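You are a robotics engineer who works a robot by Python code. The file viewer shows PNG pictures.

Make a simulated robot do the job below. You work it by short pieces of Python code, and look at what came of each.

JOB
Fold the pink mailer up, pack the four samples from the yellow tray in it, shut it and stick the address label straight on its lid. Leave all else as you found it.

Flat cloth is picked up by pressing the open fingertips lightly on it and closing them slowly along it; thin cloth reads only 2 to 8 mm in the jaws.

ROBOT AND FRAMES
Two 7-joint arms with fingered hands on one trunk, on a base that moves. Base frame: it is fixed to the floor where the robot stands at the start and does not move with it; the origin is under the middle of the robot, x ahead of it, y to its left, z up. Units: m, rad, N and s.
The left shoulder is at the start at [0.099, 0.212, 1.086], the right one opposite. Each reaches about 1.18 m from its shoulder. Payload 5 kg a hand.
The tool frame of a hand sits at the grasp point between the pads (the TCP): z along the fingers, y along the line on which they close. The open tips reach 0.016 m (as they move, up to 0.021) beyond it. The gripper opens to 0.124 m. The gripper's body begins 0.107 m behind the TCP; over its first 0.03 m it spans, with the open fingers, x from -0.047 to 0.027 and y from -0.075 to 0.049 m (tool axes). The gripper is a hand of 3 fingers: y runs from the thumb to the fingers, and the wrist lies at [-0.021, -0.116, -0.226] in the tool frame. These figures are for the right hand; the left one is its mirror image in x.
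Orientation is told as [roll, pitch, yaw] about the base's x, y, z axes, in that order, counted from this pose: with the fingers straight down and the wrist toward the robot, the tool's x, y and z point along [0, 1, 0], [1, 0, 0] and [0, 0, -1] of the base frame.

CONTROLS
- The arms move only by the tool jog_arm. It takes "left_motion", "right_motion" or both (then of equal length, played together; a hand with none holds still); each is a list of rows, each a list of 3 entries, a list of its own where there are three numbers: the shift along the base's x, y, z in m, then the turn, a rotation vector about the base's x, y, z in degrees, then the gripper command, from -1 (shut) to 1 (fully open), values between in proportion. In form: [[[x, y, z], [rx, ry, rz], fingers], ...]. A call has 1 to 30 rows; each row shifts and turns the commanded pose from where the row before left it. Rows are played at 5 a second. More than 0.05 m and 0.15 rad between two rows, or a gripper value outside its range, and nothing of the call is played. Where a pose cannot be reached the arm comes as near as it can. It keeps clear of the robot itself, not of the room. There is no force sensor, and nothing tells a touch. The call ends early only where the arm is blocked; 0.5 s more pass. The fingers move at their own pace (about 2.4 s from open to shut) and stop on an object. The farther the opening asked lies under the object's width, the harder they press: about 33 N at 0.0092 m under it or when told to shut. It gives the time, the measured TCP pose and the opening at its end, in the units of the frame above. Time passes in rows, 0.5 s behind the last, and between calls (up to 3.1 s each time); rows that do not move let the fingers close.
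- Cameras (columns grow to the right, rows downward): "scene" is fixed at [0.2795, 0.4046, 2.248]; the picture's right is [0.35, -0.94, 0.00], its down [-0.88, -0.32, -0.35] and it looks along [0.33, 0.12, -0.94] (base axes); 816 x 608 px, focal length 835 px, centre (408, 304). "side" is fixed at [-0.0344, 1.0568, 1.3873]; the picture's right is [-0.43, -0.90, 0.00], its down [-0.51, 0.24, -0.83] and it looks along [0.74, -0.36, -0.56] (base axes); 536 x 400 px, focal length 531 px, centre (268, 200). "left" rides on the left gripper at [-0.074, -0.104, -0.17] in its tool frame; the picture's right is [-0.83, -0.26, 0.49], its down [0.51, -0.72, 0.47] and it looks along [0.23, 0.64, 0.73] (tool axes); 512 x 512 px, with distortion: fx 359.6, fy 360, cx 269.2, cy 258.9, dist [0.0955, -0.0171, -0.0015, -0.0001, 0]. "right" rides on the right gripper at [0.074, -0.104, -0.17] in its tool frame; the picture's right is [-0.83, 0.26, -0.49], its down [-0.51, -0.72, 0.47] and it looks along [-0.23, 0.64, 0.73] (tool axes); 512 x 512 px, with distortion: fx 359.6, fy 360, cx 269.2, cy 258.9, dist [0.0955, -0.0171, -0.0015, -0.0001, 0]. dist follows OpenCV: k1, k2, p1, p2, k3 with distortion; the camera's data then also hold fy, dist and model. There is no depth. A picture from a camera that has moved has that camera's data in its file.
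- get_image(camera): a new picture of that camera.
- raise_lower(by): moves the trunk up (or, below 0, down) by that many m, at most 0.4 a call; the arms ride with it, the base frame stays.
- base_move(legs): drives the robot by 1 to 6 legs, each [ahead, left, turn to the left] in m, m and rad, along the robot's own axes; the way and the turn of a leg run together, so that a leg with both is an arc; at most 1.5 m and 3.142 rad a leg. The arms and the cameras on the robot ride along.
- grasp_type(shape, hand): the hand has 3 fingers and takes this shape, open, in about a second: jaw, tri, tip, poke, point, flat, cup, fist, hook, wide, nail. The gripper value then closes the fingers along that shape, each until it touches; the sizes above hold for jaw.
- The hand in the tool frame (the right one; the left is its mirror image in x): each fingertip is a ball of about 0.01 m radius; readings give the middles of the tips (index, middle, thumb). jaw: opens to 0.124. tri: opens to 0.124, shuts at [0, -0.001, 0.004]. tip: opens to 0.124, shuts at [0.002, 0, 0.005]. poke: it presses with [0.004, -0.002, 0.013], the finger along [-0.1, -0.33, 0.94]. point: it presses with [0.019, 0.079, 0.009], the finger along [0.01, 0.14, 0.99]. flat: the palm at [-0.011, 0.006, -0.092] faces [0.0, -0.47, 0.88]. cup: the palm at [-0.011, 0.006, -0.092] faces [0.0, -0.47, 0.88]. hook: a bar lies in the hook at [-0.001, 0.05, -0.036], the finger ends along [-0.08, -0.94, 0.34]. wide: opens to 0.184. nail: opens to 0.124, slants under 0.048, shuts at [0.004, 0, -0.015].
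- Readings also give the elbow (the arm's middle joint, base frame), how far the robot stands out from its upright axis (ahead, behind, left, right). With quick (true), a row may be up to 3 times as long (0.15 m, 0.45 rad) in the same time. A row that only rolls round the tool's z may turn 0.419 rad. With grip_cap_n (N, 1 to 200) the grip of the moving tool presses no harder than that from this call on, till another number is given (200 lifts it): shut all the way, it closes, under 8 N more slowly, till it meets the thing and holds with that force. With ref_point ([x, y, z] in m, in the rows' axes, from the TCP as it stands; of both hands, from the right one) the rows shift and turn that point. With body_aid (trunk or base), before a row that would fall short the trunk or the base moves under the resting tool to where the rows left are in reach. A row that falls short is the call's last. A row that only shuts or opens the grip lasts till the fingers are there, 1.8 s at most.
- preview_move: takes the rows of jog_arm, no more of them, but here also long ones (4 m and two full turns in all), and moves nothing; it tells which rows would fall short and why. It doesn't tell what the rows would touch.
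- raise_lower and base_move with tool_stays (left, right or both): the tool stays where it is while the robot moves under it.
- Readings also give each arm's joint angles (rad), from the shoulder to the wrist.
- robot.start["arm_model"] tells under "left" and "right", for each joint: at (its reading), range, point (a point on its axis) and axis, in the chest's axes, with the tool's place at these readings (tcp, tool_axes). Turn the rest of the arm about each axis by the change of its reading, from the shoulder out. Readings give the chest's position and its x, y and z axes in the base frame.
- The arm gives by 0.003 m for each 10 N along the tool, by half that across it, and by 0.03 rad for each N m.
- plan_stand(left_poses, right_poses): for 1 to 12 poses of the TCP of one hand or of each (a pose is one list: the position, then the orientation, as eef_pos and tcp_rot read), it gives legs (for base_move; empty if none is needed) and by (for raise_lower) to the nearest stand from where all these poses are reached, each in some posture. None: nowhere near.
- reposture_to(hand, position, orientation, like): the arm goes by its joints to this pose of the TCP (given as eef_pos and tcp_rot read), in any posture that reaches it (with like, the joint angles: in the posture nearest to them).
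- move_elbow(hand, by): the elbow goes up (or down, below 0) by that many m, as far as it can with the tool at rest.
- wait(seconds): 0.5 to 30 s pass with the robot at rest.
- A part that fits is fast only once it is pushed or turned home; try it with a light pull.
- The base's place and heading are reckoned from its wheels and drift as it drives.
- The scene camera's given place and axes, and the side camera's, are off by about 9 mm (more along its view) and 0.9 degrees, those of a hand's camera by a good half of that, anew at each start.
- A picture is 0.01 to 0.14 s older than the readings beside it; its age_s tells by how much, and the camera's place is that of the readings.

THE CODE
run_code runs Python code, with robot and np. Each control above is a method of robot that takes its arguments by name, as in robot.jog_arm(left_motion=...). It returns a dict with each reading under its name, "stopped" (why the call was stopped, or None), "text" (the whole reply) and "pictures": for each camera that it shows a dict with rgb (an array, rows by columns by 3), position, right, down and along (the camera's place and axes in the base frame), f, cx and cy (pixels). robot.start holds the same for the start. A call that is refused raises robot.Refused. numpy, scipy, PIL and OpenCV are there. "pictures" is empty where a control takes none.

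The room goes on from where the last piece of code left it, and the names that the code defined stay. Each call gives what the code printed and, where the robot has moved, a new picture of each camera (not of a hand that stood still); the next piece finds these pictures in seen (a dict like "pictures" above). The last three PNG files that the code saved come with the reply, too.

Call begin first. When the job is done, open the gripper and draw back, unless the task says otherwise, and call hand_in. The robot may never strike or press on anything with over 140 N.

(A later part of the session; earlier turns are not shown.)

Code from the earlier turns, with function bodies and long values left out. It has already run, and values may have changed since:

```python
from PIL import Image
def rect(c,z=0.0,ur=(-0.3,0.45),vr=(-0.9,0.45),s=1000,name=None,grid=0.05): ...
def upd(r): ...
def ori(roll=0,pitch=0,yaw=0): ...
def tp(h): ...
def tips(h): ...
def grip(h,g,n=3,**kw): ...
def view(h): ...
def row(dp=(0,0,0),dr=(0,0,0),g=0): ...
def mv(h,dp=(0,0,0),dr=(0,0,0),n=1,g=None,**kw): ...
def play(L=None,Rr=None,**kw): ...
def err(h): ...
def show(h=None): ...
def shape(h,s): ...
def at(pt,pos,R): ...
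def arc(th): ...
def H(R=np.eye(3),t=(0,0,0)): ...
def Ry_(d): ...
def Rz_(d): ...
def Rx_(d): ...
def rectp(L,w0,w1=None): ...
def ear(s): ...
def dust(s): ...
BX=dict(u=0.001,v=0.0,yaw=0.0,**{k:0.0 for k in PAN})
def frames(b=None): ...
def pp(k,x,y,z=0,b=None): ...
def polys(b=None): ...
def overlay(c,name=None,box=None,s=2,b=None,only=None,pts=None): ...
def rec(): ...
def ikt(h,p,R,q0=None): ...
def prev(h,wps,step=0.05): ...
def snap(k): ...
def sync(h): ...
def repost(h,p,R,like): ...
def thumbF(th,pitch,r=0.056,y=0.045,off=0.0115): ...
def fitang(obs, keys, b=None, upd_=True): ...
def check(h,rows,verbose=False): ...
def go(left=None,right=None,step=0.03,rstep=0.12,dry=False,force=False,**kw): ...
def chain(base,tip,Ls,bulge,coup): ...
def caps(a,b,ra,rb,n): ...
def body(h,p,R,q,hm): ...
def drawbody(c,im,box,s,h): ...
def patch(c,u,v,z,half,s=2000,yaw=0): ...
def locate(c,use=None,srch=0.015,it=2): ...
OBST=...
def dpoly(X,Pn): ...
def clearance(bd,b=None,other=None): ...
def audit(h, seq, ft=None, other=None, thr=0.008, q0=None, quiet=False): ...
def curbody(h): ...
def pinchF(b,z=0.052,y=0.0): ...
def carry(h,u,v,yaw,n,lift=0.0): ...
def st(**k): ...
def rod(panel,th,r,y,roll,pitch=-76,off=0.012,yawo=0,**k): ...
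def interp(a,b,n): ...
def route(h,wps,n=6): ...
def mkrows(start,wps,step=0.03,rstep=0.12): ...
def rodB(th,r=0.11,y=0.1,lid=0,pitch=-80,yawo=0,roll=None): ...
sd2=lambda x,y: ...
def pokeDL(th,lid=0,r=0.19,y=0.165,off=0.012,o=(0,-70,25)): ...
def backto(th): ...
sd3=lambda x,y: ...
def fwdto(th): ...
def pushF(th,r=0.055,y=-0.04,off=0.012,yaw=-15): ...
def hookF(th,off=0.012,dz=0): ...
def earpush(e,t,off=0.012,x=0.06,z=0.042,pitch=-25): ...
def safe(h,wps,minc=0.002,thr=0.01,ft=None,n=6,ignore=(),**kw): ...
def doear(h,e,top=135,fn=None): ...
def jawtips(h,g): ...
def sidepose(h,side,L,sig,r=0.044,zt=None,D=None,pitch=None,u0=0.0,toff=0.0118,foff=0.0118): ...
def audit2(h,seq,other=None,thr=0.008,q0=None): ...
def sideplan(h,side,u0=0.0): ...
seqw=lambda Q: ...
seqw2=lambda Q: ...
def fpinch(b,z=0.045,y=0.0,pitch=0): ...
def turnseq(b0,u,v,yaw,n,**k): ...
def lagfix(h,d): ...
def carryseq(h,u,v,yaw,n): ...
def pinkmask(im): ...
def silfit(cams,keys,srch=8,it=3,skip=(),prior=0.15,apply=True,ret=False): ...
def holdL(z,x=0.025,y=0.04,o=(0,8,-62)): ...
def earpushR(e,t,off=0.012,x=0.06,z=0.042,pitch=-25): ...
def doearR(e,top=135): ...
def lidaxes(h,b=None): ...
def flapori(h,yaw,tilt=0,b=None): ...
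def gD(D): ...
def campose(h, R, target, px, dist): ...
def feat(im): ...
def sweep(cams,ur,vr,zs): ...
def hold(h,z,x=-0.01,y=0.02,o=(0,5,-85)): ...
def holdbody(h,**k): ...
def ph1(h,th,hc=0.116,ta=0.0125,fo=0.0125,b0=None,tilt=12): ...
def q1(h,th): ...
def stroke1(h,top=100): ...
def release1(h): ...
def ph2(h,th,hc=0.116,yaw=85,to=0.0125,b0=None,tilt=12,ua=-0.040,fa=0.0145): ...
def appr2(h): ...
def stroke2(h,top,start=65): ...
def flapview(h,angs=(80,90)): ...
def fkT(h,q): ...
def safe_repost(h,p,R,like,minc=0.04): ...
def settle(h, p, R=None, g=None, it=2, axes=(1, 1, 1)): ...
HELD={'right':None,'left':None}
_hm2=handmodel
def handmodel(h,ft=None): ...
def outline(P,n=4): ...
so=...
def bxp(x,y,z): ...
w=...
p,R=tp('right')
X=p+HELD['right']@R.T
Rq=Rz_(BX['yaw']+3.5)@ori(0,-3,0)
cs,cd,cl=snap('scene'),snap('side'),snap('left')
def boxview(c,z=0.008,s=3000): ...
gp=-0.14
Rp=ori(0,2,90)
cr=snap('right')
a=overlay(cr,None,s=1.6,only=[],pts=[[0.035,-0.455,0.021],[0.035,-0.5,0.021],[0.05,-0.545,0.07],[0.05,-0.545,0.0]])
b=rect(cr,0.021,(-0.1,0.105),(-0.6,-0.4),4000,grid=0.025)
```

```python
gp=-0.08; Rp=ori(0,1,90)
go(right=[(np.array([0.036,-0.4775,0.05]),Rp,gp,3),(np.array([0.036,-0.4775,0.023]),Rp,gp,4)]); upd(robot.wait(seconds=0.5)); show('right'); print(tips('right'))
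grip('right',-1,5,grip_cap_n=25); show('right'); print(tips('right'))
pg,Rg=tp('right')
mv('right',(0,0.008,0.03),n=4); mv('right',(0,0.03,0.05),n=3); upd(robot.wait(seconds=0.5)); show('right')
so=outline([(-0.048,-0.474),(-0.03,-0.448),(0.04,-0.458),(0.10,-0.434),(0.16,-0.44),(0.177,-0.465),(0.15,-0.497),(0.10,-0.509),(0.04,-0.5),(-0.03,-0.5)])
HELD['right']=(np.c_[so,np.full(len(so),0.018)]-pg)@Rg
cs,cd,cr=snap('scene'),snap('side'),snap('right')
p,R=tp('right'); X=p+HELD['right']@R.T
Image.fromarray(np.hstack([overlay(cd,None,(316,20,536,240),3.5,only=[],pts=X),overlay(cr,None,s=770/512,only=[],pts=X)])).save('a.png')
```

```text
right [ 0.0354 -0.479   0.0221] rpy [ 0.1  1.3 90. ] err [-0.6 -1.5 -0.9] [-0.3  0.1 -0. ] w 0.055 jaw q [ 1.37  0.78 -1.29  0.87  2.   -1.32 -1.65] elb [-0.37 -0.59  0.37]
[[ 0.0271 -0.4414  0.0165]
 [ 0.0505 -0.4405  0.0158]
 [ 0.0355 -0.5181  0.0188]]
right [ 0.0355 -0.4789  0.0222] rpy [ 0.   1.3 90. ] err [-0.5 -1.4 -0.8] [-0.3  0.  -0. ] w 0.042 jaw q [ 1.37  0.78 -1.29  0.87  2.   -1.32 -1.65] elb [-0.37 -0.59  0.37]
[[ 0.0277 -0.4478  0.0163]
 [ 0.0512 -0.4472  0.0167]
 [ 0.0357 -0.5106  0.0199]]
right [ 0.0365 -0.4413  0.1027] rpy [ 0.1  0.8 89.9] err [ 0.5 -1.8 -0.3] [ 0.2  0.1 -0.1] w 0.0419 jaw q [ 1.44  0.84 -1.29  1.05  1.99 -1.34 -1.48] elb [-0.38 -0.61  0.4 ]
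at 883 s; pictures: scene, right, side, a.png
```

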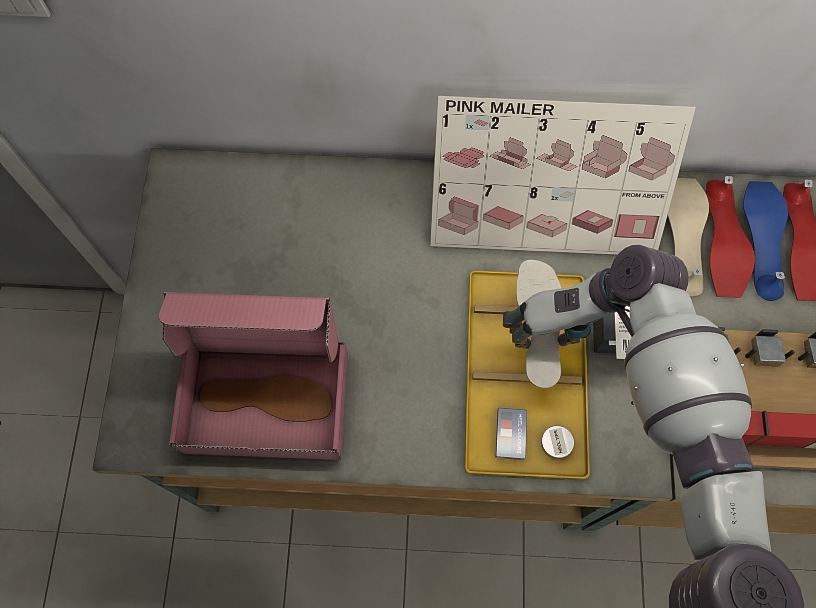

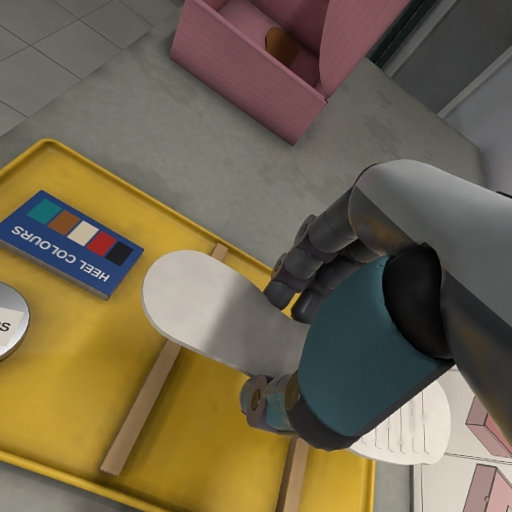

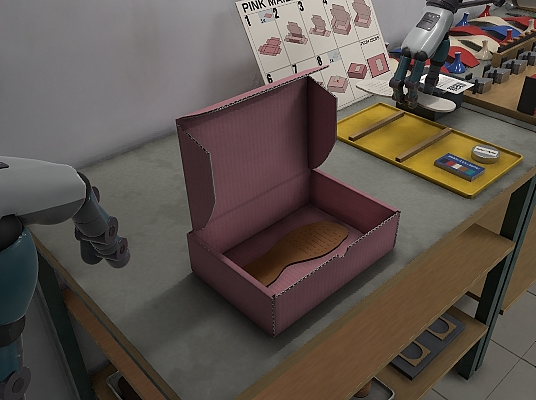

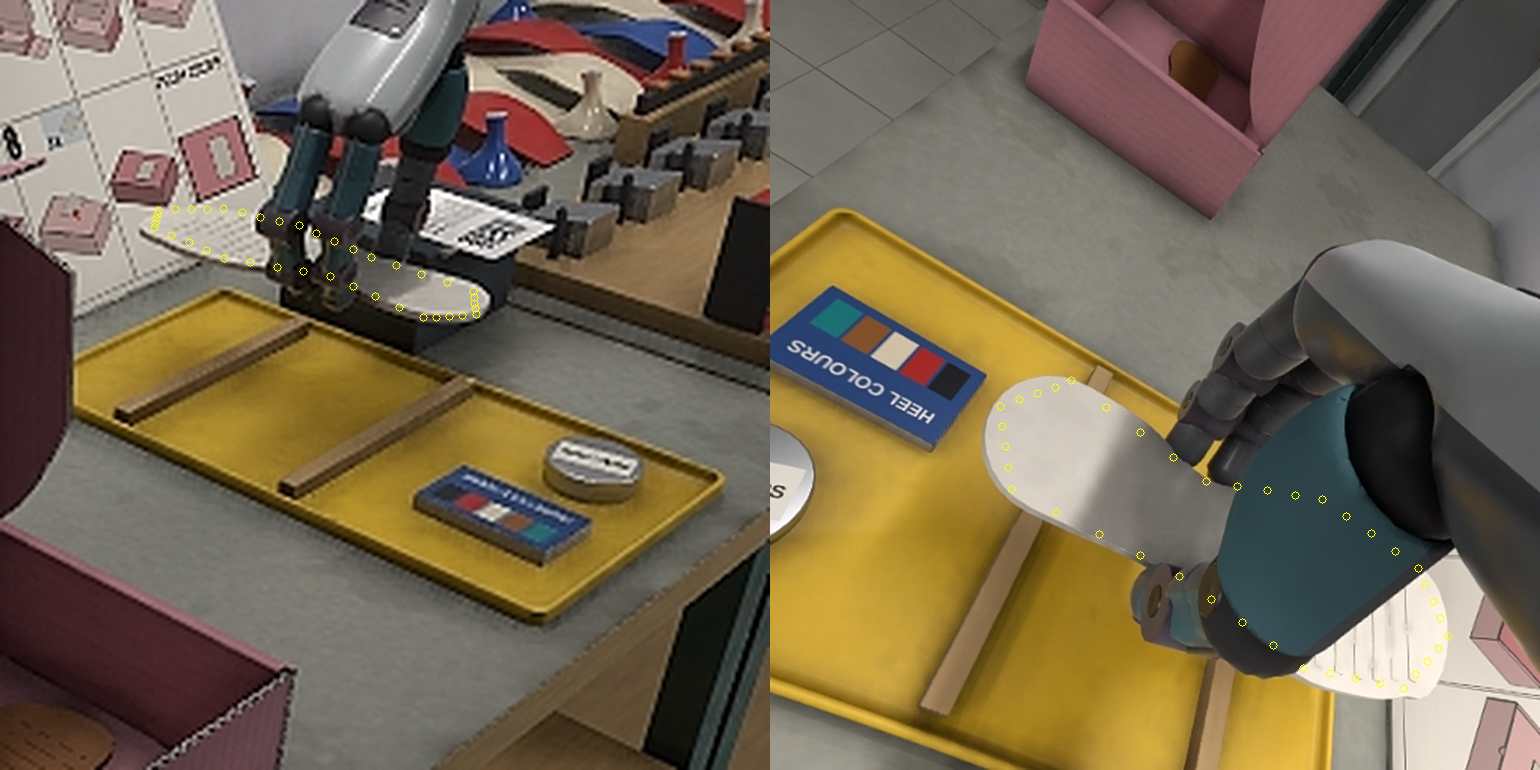

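```python
Rq=Rz_(BX['yaw'])@ori(0,-1,0)
w=[(np.array([0.0,-0.40,0.125]),Rp,-1),(np.array([-0.12,-0.30,0.125]),ori(0,0,45),-1),(bxp(-0.085,-0.2,0.125),ori(0,0,5),-1),(bxp(-0.07,0.029,0.125),Rq,-1),(bxp(-0.02,0.029,0.11),Rq,-1),(bxp(0.0,0.029,0.085),Rq,-1)]
safe('right',w,thr=0.02); upd(robot.wait(seconds=0.5)); show('right')
cs,cr=snap('scene'),snap('right')
p,R=tp('right'); X=p+HELD['right']@R.T
Image.fromarray(np.hstack([overlay(cs,None,(140,280,400,500),3.5,only=['base'],pts=X),overlay(cr,None,s=770/512,only=['base'],pts=X)])).save('a.png')
```

```text
right ikerr 0.000 margin (0.29, 17, 4) q [ 1.32  0.33 -1.44  1.77  0.44 -1.51  1.4 ] load-Ls 14@35; load-Li 14@35; load-Rs 14@35; load-Ri 14@35; load-L 19@35; load-R 20@35
right [-0.0755  0.0573  0.0858] rpy [ 0.  -1.2  0.9] err [-0.  -2.   0.8] [ 0.  -0.2  0.2] w 0.0419 jaw q [ 1.32  0.33 -1.43  1.77  0.43 -1.51  1.4 ] elb [-0.3 -0.4  0.3]
at 889 s; pictures: scene, right, side, a.png
```

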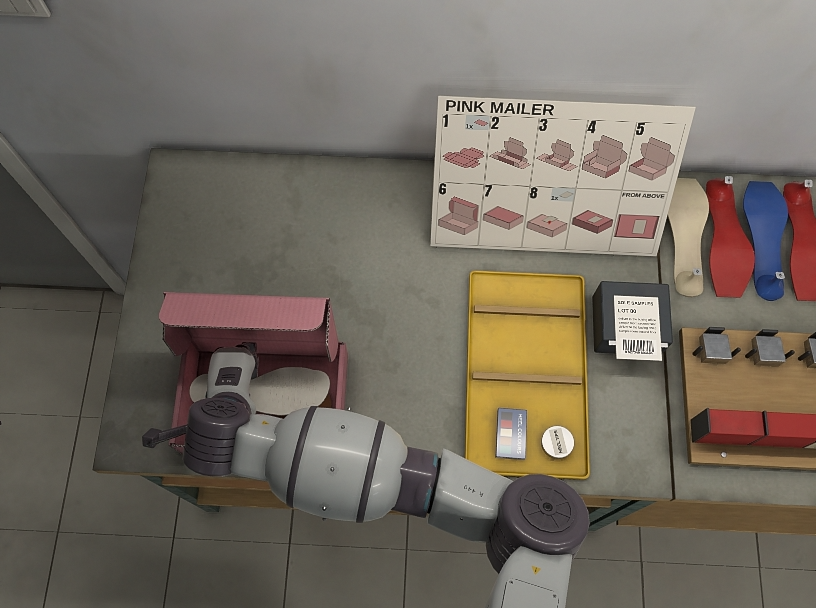

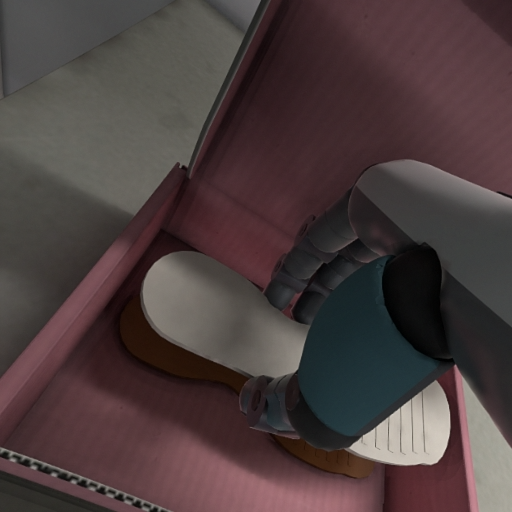

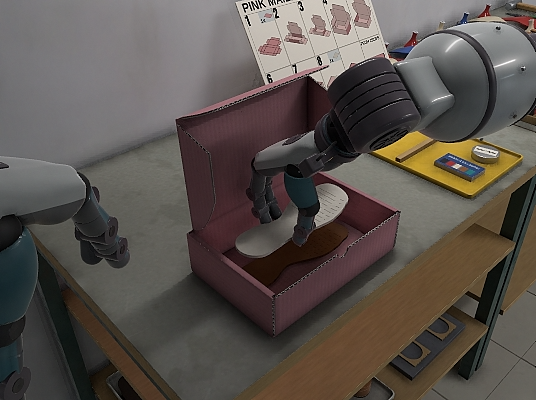

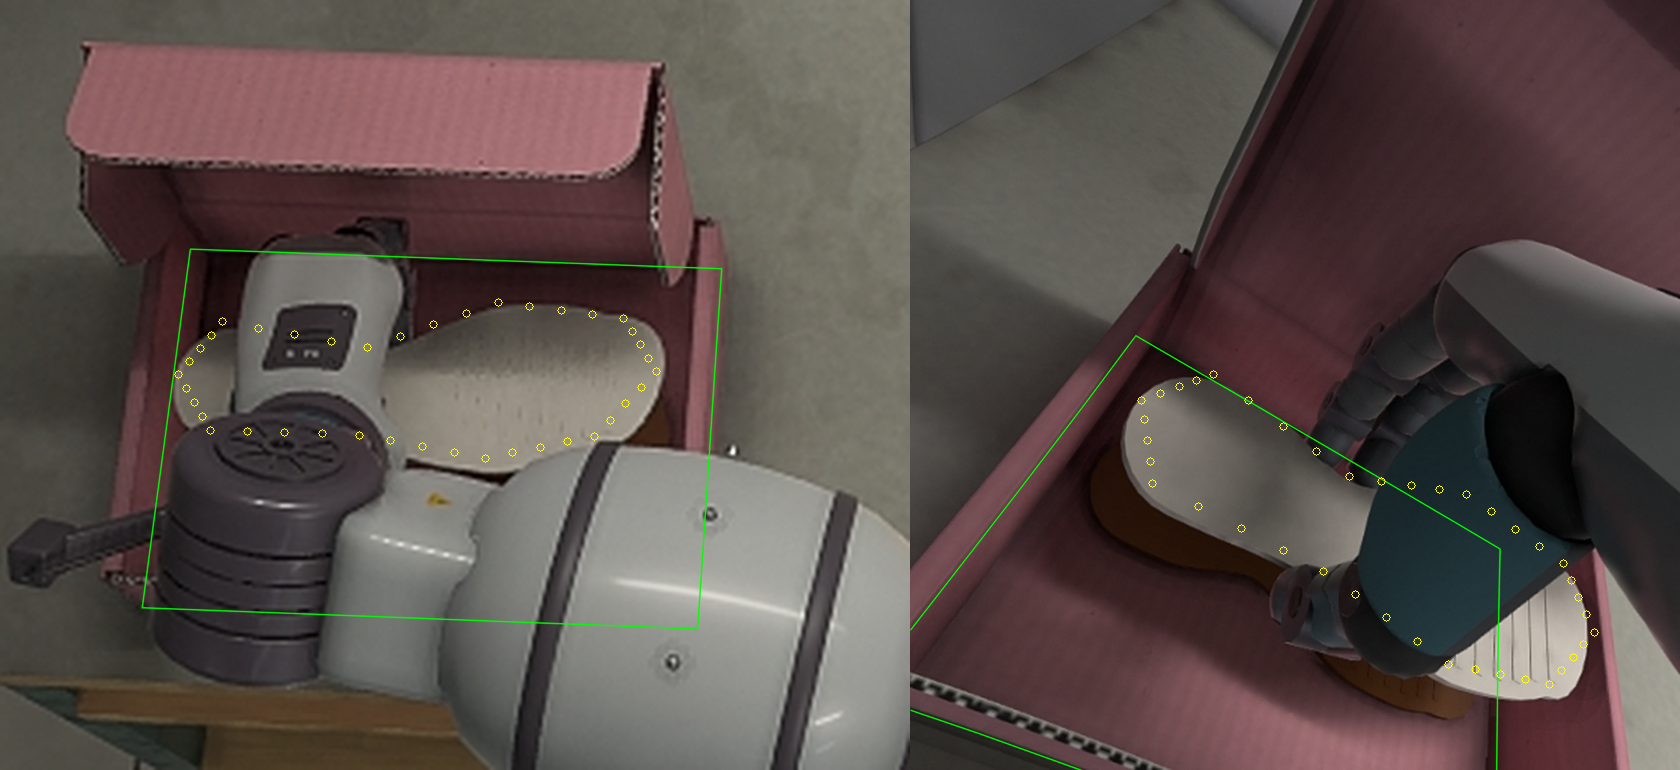

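```python
go(right=[(bxp(0.009,0.0305,0.06),Rq,-1,3),(bxp(0.011,0.0305,0.023),Rq,-1,5)]); upd(robot.wait(seconds=0.5)); show('right'); print(tips('right'))
grip('right',-0.18,3); HELD['right']=None
go(right=[(bxp(0.009,0.03,0.06),Rq,-0.18,4),(bxp(-0.03,0.027,0.11),Rq,-0.18,3)])
safe('right',[(bxp(-0.08,0.0,0.125),Rq,-0.18),(bxp(-0.085,-0.2,0.125),ori(0,0,10),-0.18),(np.array([-0.11,-0.38,0.125]),ori(0,0,70),0.0),(np.array([-0.108,-0.40,0.06]),ori(0,0,88.5),0.0)],thr=0.02)
upd(robot.wait(seconds=0.5)); show('right')
cs,cd,cl,cr=snap('scene'),snap('side'),snap('left'),snap('right')
silfit([cs,cd,cl],['u','v','yaw','lid'])
Image.fromarray(np.hstack([boxview(cs,0.013),rect(cr,0.015,(-0.22,0.0),(-0.55,-0.3),3000,grid=0.025)])).save('a.png')
```

```text
right [-0.0637  0.0612  0.0223] rpy [ 0.  -1.2  0.9] err [ 0.8  0.3 -0.7] [ 0.  -0.2  0.2] w 0.0419 jaw q [ 1.26  0.31 -1.46  1.67  0.37 -1.41  1.4 ] elb [-0.31 -0.39  0.27]
[[-0.0339  0.0701  0.0184]
 [-0.0312  0.0467  0.0194]
 [-0.0974  0.061   0.0176]]
right ikerr 0.000 margin (0.29, 11, 4) q [ 1.36  1.1  -1.42  1.58  2.   -1.03 -1.3 ] 
right [-0.1076 -0.3998  0.0594] rpy [-0.2 -0.3 88.5] err [ 0.4  0.2 -0.6] [ 0.3 -0.2  0. ] w 0.0595 jaw q [ 1.35  1.11 -1.41  1.58  2.   -1.03 -1.31] elb [-0.48 -0.69  0.41]
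fit {'u': -0.0753, 'v': 0.0303, 'yaw': 0.6, 'lid': -2.0} n 936 med 1.00
Traceback (most recent call last):
  File "code145", line 8, in <module>
    Image.fromarray(np.hstack([boxview(cs,0.013),rect(cr,0.015,(-0.22,0.0),(-0.55,-0.3),3000,grid=0.025)])).save('a.png')
                    ~~~~~~~~~^^^^^^^^^^^^^^^^^^^^^^^^^^^^^^^^^^^^^^^^^^^^^^^^^^^^^^^^^^^^^^^^^^^^^^^^^^^^^
ValueError: all the input array dimensions except for the concatenation axis must match exactly, but along dimension 0, the array at index 0 has size 661 and the array at index 1 has size 660
at 900 s; pictures: scene, right, side
```

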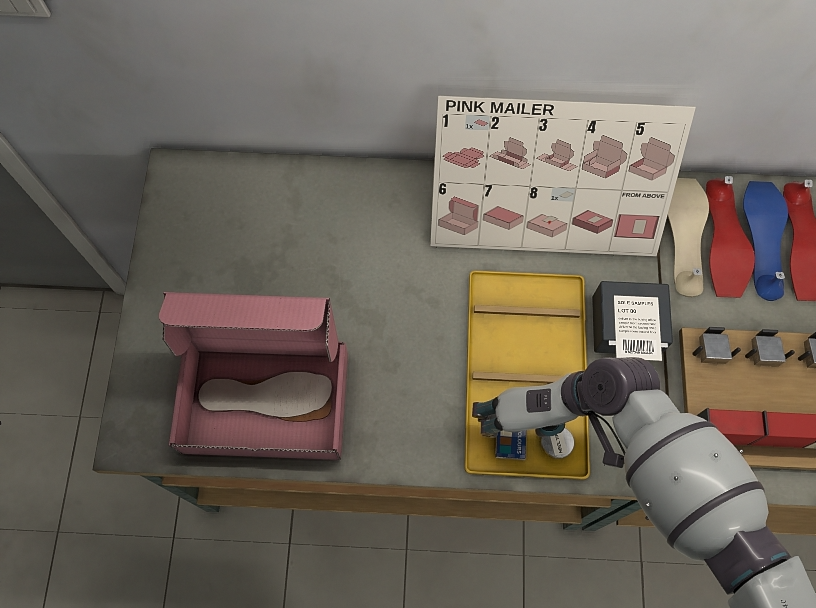

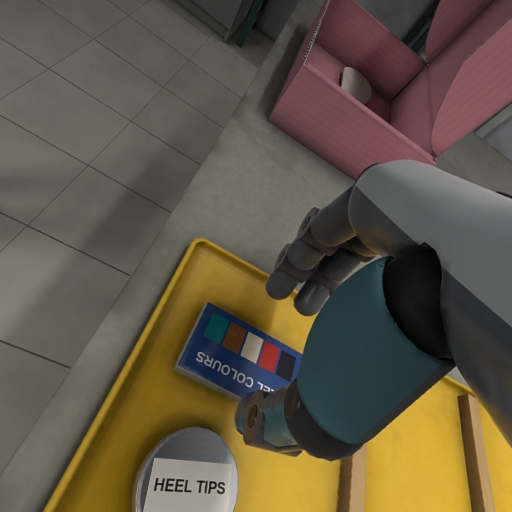

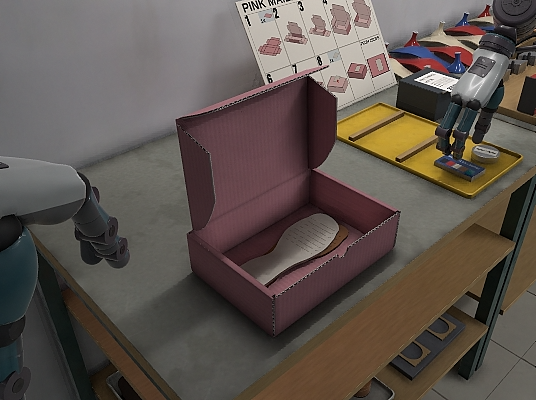

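```python
def hs(*ims):
    H_=max(i.shape[0] for i in ims); return np.hstack([np.pad(i,((0,H_-i.shape[0]),(0,0),(0,0))) for i in ims])
Image.fromarray(hs(boxview(cs,0.013),rect(cr,0.015,(-0.22,0.0),(-0.55,-0.3),3000,grid=0.025))).save('a.png'); print(tips('right'))
```

```text
[[-0.1146 -0.3596  0.0549]
 [-0.091  -0.36    0.0547]
 [-0.1088 -0.4411  0.056 ]]
at 900 s; pictures: a.png
```

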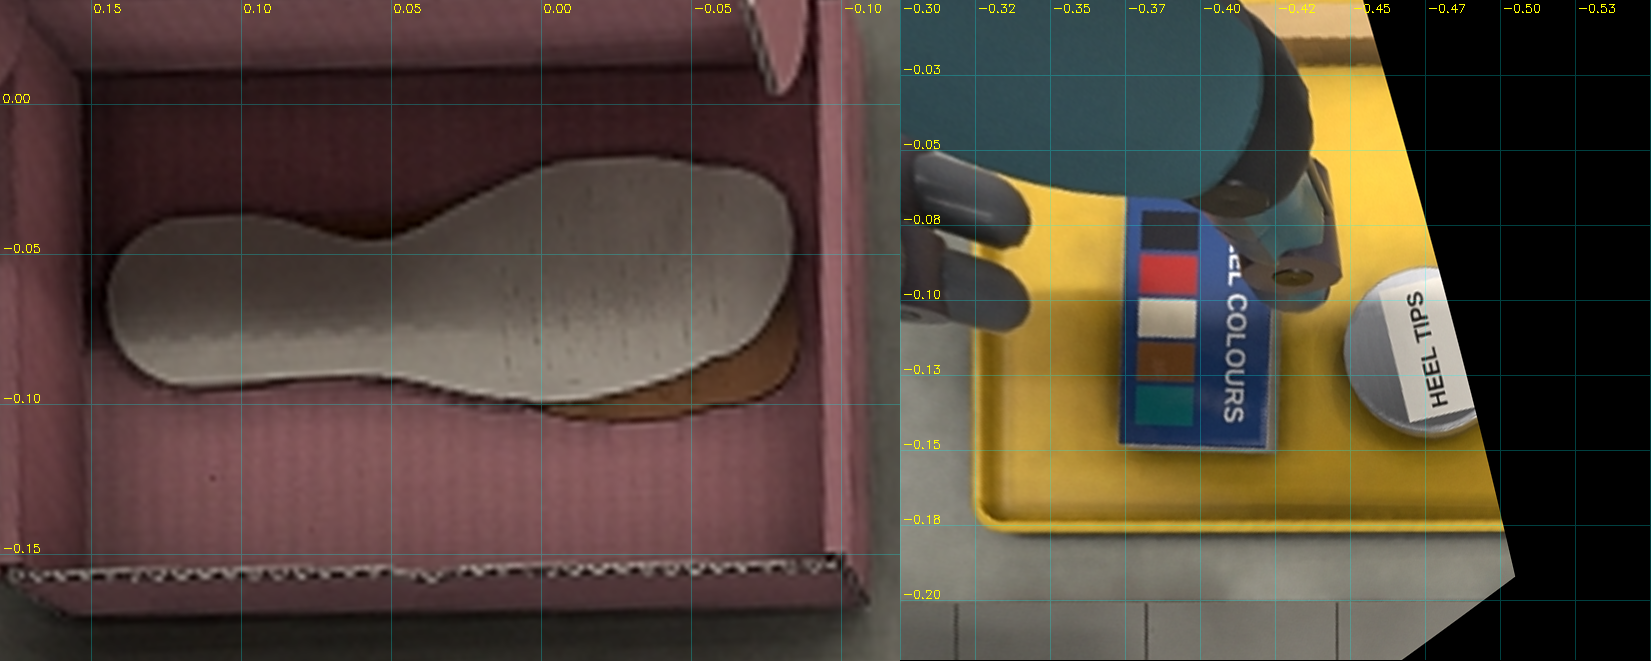

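```python
gp=0.1; Rp=ori(0,0,0); tinc=np.array([-0.1185,-0.4755,0])
pt=tinc+[0,0.003,0]
safe('right',[(np.array([-0.11,-0.43,0.08]),ori(0,0,45),gp),(pt+[0,0,0.06],Rp,gp)],ft=jawtips('right',gp)); upd(robot.wait(seconds=0.5)); show('right')
cr=snap('right')
Image.fromarray(hs(overlay(cr,None,s=1.3,only=[],pts=[tinc+[0.0265*np.cos(a),0.0265*np.sin(a),0.02] for a in np.arange(0,6.28,0.5)]),rect(cr,0.02,(-0.22,0.0),(-0.55,-0.3),3000,grid=0.025))).save('a.png'); print(tips('right'))
```

```text
right ikerr 0.000 margin (0.54, 11, 4) q [ 1.27  1.33 -1.46  1.98  0.68 -0.8   1.03] 
right [-0.1184 -0.4728  0.0586] rpy [ 0.1 -0.3 -0.2] err [ 0.1 -0.3 -1.4] [ 0.1 -0.3 -0.2] w 0.0666 jaw q [ 1.23  1.33 -1.43  1.97  0.68 -0.79  1.03] elb [-0.57 -0.74  0.44]
[[-0.0741 -0.4644  0.0538]
 [-0.0754 -0.4879  0.054 ]
 [-0.1635 -0.4727  0.0554]]
at 904 s; pictures: scene, right, side, a.png
```

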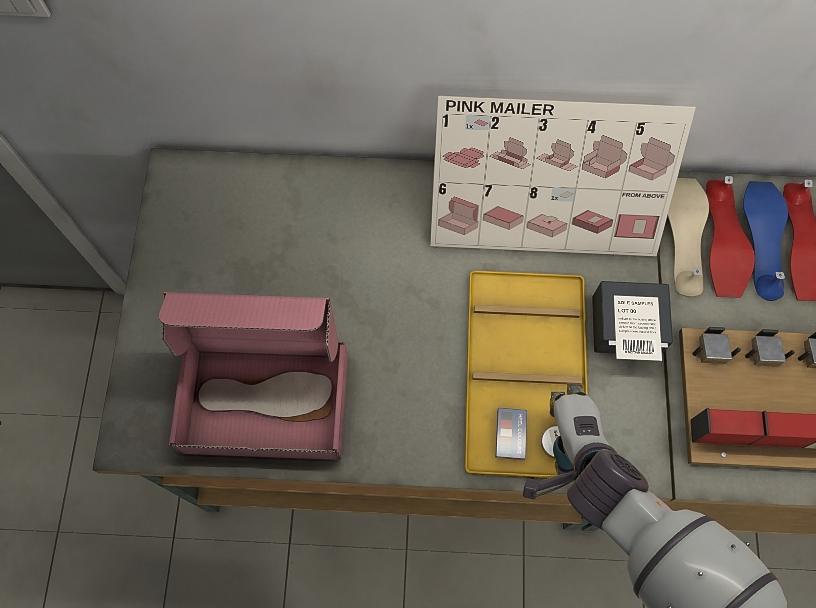

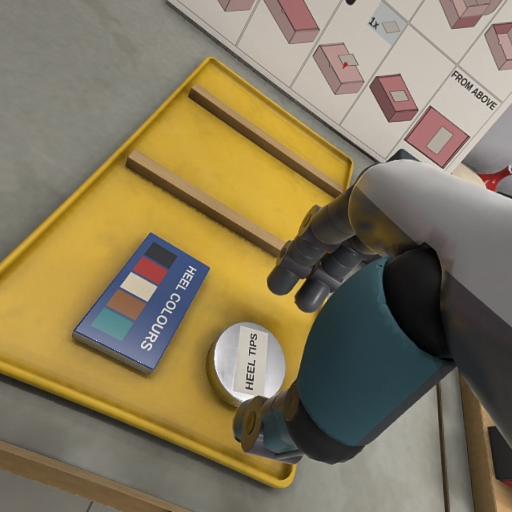

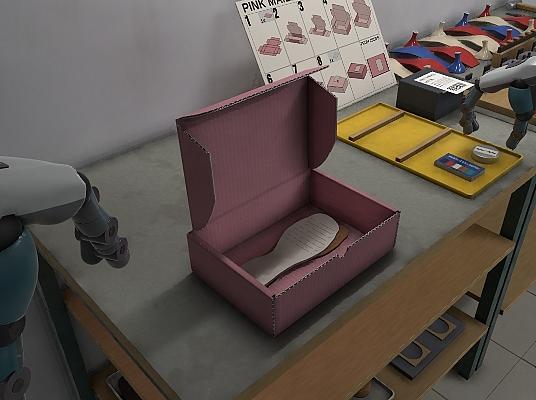

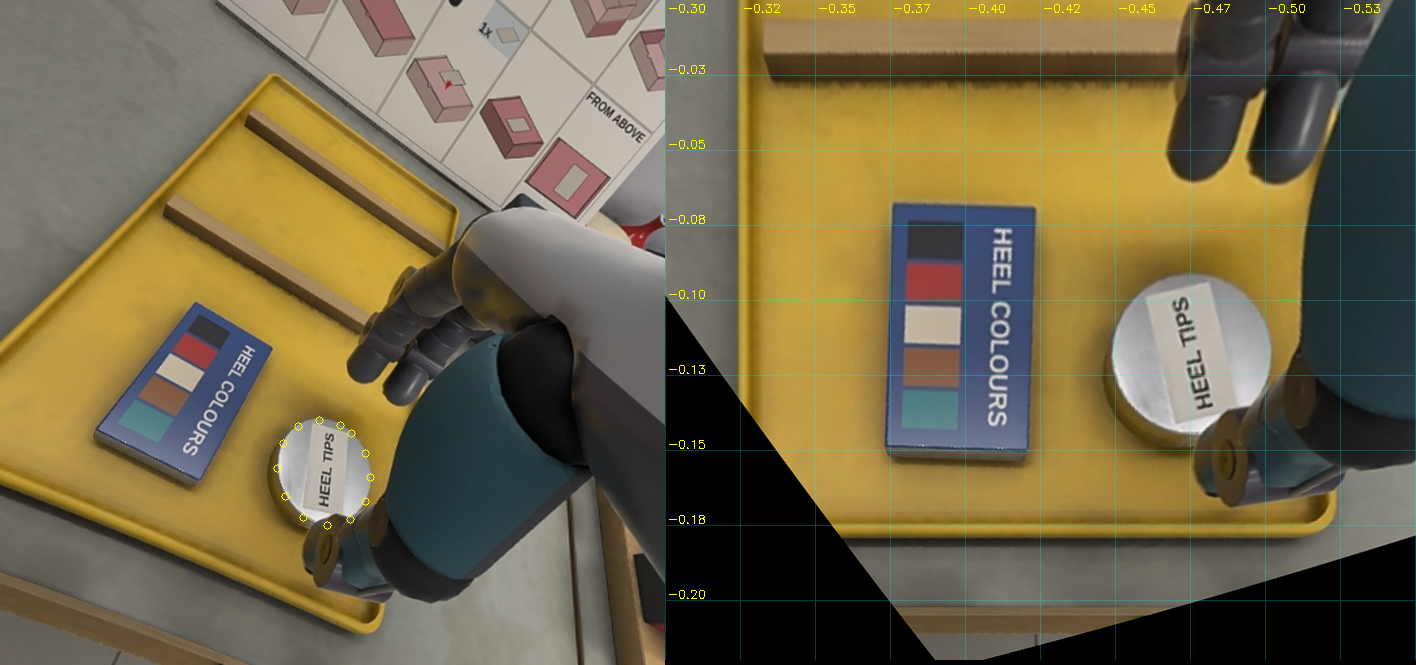

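```python
gp=0.04
go(right=[(pt+[0.0022,0,0.05],Rp,gp,3),(pt+[0.0022,0,0.0205],Rp,gp,4)]); upd(robot.wait(seconds=0.5)); show('right'); print(tips('right'))
grip('right',-1,5,grip_cap_n=15); show('right'); print(tips('right'))
pg,Rg=tp('right')
mv('right',(0,0,0.03),n=4); mv('right',(0,0.0,0.06),n=3); upd(robot.wait(seconds=0.5)); show('right')
cc=np.array([pg[0],-0.4755,0])
HELD['right']=(np.array([cc+[0.0235*np.cos(a),0.0235*np.sin(a),z] for a in np.arange(0,6.28,0.52) for z in (0.006,0.017)])-pg)@Rg
cd,cr=snap('side'),snap('right')
p,R=tp('right'); X=p+HELD['right']@R.T
Image.fromarray(hs(overlay(cd,None,(316,20,536,240),3.5,only=[],pts=X),overlay(cr,None,s=770/512,only=[],pts=X))).save('a.png')
for yw in (90,75,60):
    audit('right',[(bxp(-0.047,0.03,z),ori(0,0,yw),None) for z in (0.12,0.09,0.06,0.019)],ft=jawtips('right',0.02),thr=0.015)
```

```text
right [-0.1154 -0.4737  0.0198] rpy [ 0.1 -0.3 -0.2] err [ 0.9 -1.2 -0.7] [ 0.1 -0.3 -0.2] w 0.0646 jaw q [ 1.17  1.29 -1.43  1.92  0.61 -0.75  1.07] elb [-0.56 -0.73  0.42]
[[-0.0744 -0.466   0.0156]
 [-0.0731 -0.4888  0.0154]
 [-0.1583 -0.4735  0.0164]]
right [-0.1154 -0.4737  0.0196] rpy [ 0.1 -0.3 -0.2] err [ 0.9 -1.2 -0.9] [ 0.1 -0.3 -0.2] w 0.0459 jaw q [ 1.17  1.29 -1.43  1.92  0.61 -0.75  1.07] elb [-0.56 -0.73  0.42]
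[[-0.0827 -0.4655  0.0153]
 [-0.0848 -0.4906  0.0159]
 [-0.1497 -0.4739  0.0158]]
right [-0.1166 -0.4724  0.1089] rpy [ 0.1 -0.3 -0.2] err [-0.3  0.1 -1.6] [ 0.1 -0.3 -0.2] w 0.0459 jaw q [ 1.31  1.37 -1.4   2.03  0.77 -0.86  0.97] elb [-0.58 -0.74  0.46]
right ikerr 0.000 margin (0.83, 0, 4) q [ 1.43  0.43 -1.61  1.57  1.51 -0.78 -0.53] load-base 0@3; middletip-base 2@3; indextip-base 2@3; load-table 3@3; thumbtip-base 4@3; middletip-table 4@3; indextip-table 5@3; thumbtip-table 7@3; wrist-tuck 13@2
right ikerr 0.000 margin (0.75, 0, 4) q [ 1.41  0.46 -1.6   1.66  1.21 -0.75 -0.08] load-base 0@3; middletip-base 2@3; indextip-base 2@3; load-table 3@3; thumbtip-base 4@3; middletip-table 4@3; indextip-table 5@3; thumbtip-table 7@3; thumb-F 9@3
right ikerr 0.000 margin (0.68, 0, 4) q [ 1.36  0.47 -1.56  1.73  0.91 -0.82  0.35] thumb-F -3@3; load-base 0@3; middletip-base 2@3; indextip-base 2@3; load-table 3@3; thumbtip-base 4@3; middletip-table 4@3; indextip-table 5@3; thumbtip-F 6@3; thumbtip-table 7@3
at 911 s; pictures: scene, right, side, a.png
```

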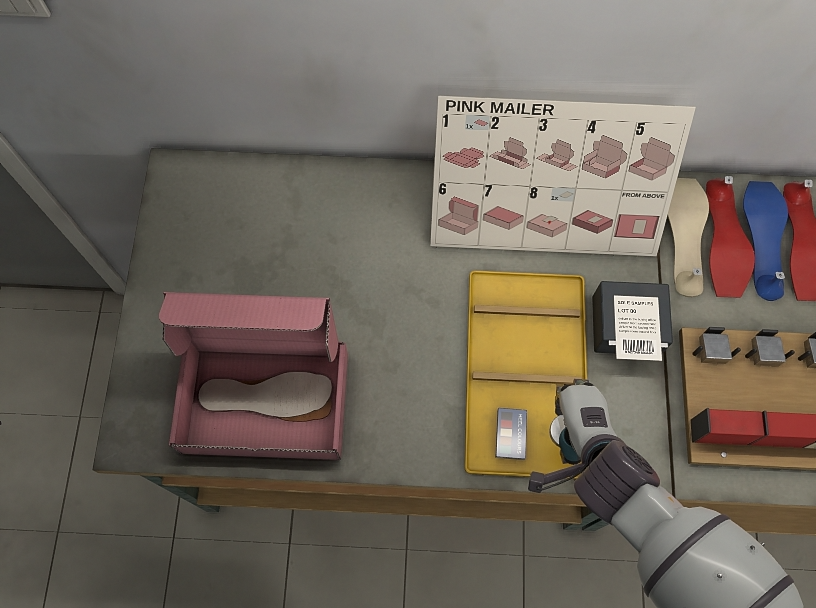

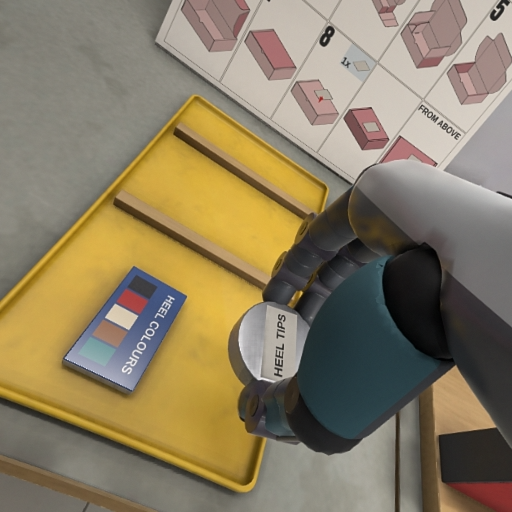

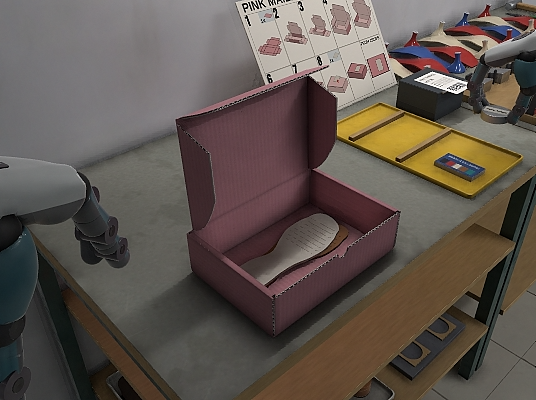

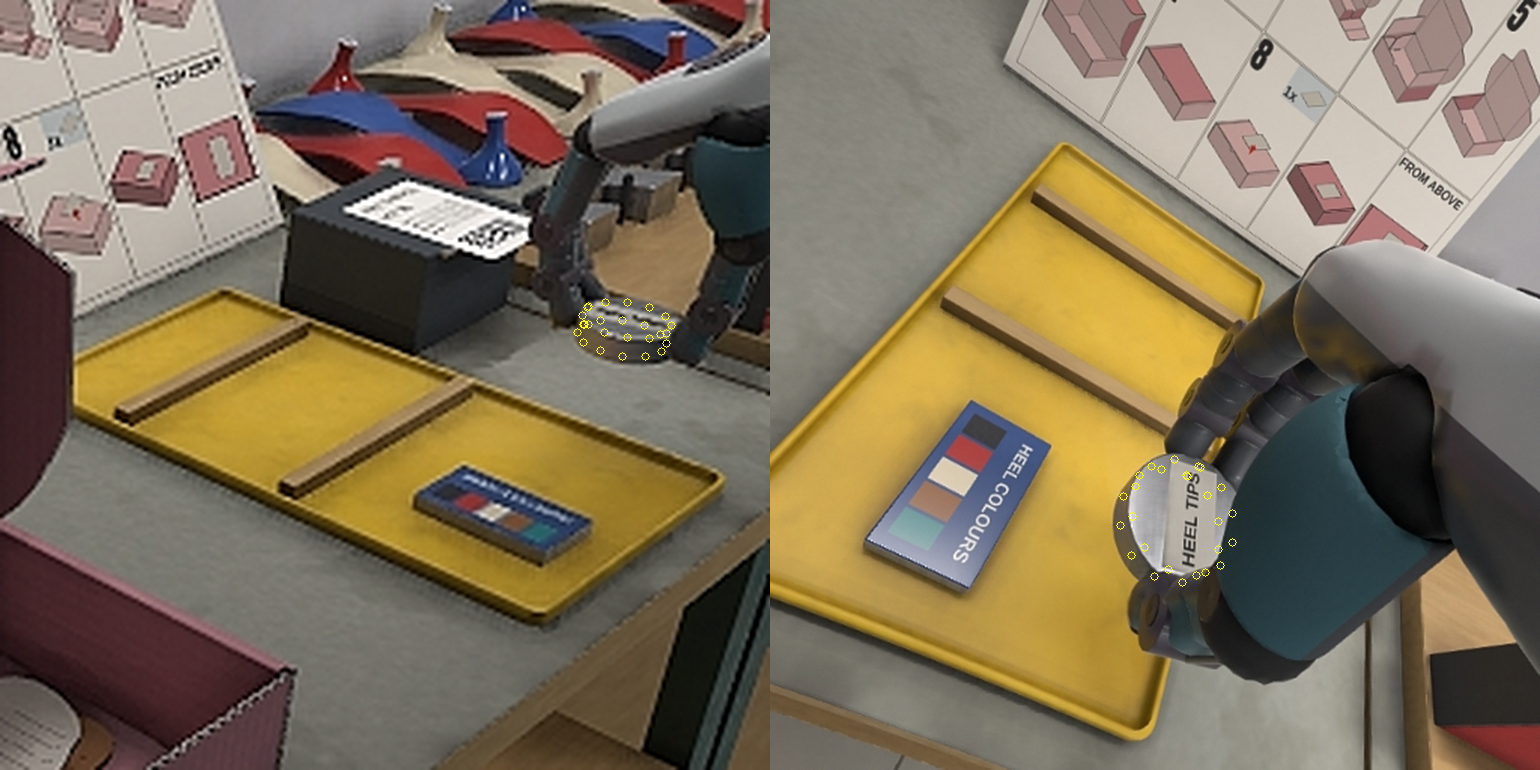

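```python
Rq=Rz_(BX['yaw'])@ori(0,0,88)
safe('right',[(np.array([-0.13,-0.3,0.125]),ori(0,0,50),-1),(bxp(-0.075,-0.1,0.125),Rq,-1),(bxp(-0.06,0.03,0.12),Rq,-1),(bxp(-0.050,0.033,0.09),Rq,-1),(bxp(-0.050,0.033,0.04),Rq,-1)],thr=0.015)
go(right=[(bxp(-0.050,0.033,0.0195),Rq,-1,4)]); upd(robot.wait(seconds=0.5)); show('right')
grip('right',0.02,3); HELD['right']=None; c0=snap('right')
go(right=[(bxp(-0.050,0.033,0.09),Rq,0.02,5)])
safe('right',[(bxp(-0.06,0.03,0.12),Rq,0.02),(bxp(-0.075,-0.1,0.125),Rq,0.02),(np.array([-0.11,-0.36,0.12]),ori(0,0,88.5),0.02),(np.array([-0.1105,-0.399,0.055]),ori(0,0,88.5),0.02)],thr=0.015)
upd(robot.wait(seconds=0.5)); show('right'); print(tips('right'))
cs,cr=snap('scene'),snap('right')
Image.fromarray(hs(boxview(cs,0.02),rect(cr,0.015,(-0.22,0.0),(-0.55,-0.3),3000,grid=0.025))).save('a.png')
```

```text
right ikerr 0.000 margin (0.48, 2, 4) q [ 1.42  0.44 -1.56  1.61  1.46 -0.82 -0.46] 
right [-0.1267  0.0613  0.0183] rpy [ 0.1 -0.1 88.5] err [-1.  -1.5 -1.2] [ 0.1  0.1 -0.1] w 0.0446 jaw q [ 1.4   0.44 -1.57  1.59  1.46 -0.81 -0.48] elb [-0.3  -0.45  0.33]
right ikerr 0.000 margin (0.65, 11, 4) q [ 1.34  1.1  -1.4   1.58  1.99 -1.03 -1.3 ] 
right [-0.1112 -0.3999  0.054 ] rpy [ 0.1 -0.1 88.5] err [-0.7 -0.9 -1. ] [0.1 0.1 0. ] w 0.0631 jaw q [ 1.31  1.1  -1.38  1.58  1.98 -1.04 -1.3 ] elb [-0.48 -0.69  0.41]
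[[-0.119  -0.3578  0.0487]
 [-0.0946 -0.3589  0.0498]
 [-0.1122 -0.4428  0.05  ]]
at 926 s; pictures: scene, right, side, a.png
```

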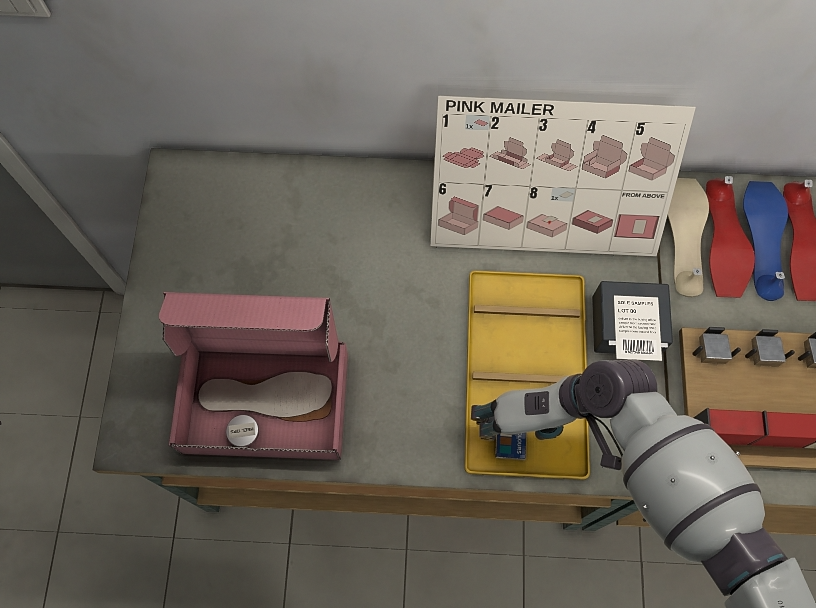

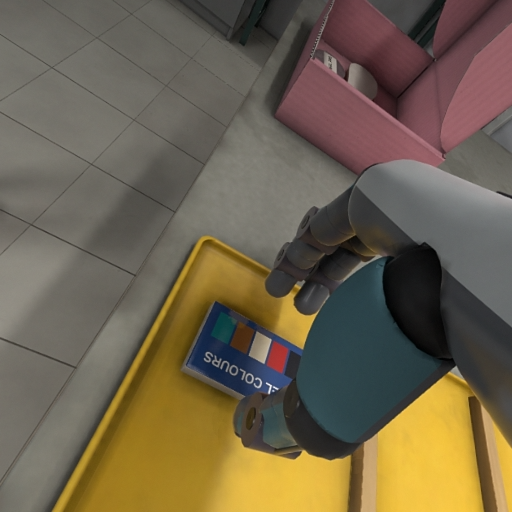

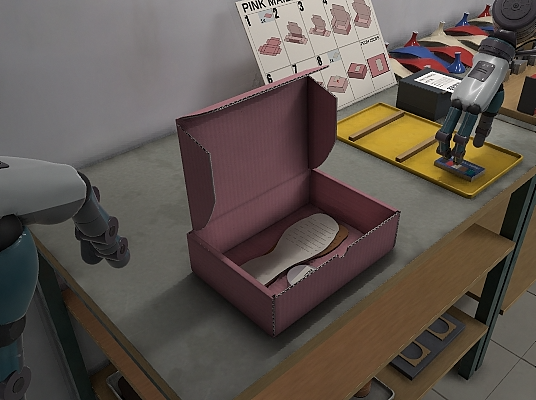

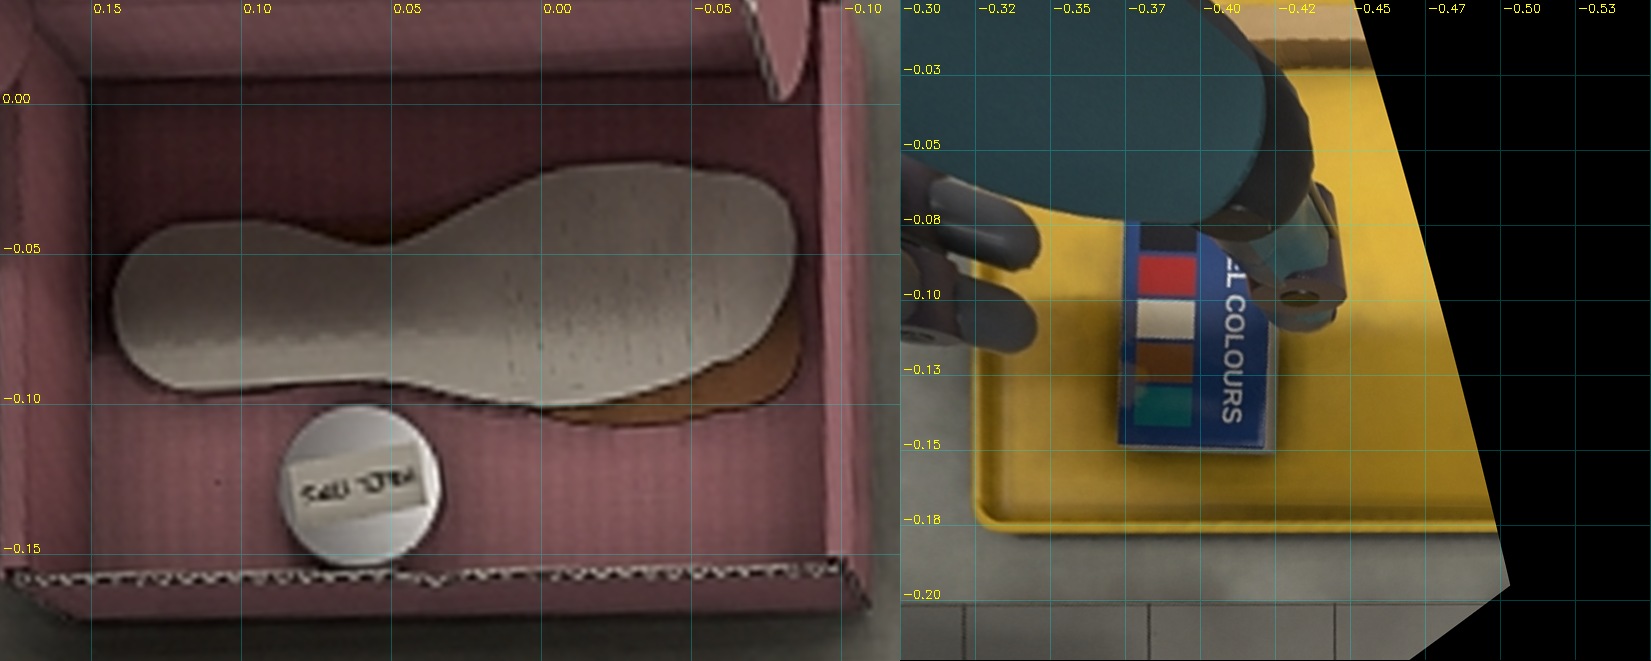

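```python
Rp=ori(0,0,88.5)
go(right=[(np.array([-0.1095,-0.3985,0.0188]),Rp,0.02,5)]); upd(robot.wait(seconds=0.5)); show('right'); print(tips('right'))
grip('right',-1,5,grip_cap_n=15); show('right'); print(tips('right'))
pg,Rg=tp('right')
mv('right',(0,0,0.025),n=4); upd(robot.wait(seconds=0.5)); show('right')
so=outline([(-0.146,-0.376),(-0.069,-0.378),(-0.069,-0.421),(-0.146,-0.419)])
HELD['right']=(np.vstack([np.c_[so,np.full(len(so),z)] for z in (0.006,0.012)])-pg)@Rg
cd,cr=snap('side'),snap('right')
p,R=tp('right'); X=p+HELD['right']@R.T
Image.fromarray(hs(overlay(cd,None,(316,20,536,240),3.5,only=[],pts=X),overlay(cr,None,s=770/512,only=[],pts=X))).save('a.png')
```

```text
right [-0.1092 -0.3992  0.019 ] rpy [ 0.1 -0.2 88.5] err [ 0.3 -0.7  0.2] [0.2 0.1 0. ] w 0.063 jaw q [ 1.29  1.07 -1.41  1.53  1.99 -1.   -1.35] elb [-0.47 -0.68  0.39]
[[-0.1161 -0.3578  0.0143]
 [-0.0925 -0.3582  0.0148]
 [-0.1102 -0.4421  0.0149]]
right [-0.1094 -0.3992  0.0191] rpy [ 0.1 -0.1 88.5] err [ 0.1 -0.7  0.3] [0.1 0.1 0. ] w 0.0431 jaw q [ 1.29  1.07 -1.41  1.53  1.99 -1.   -1.35] elb [-0.47 -0.68  0.39]
[[-0.1168 -0.37    0.0143]
 [-0.0938 -0.3694  0.0143]
 [-0.1099 -0.4345  0.0159]]
right [-0.1103 -0.3996  0.0436] rpy [-0.  -0.1 88.5] err [-0.8 -1.1 -0.2] [ 0.1 -0.   0. ] w 0.0426 jaw q [ 1.31  1.09 -1.4   1.57  1.98 -1.03 -1.32] elb [-0.48 -0.69  0.4 ]
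at 931 s; pictures: scene, right, side, a.png
```

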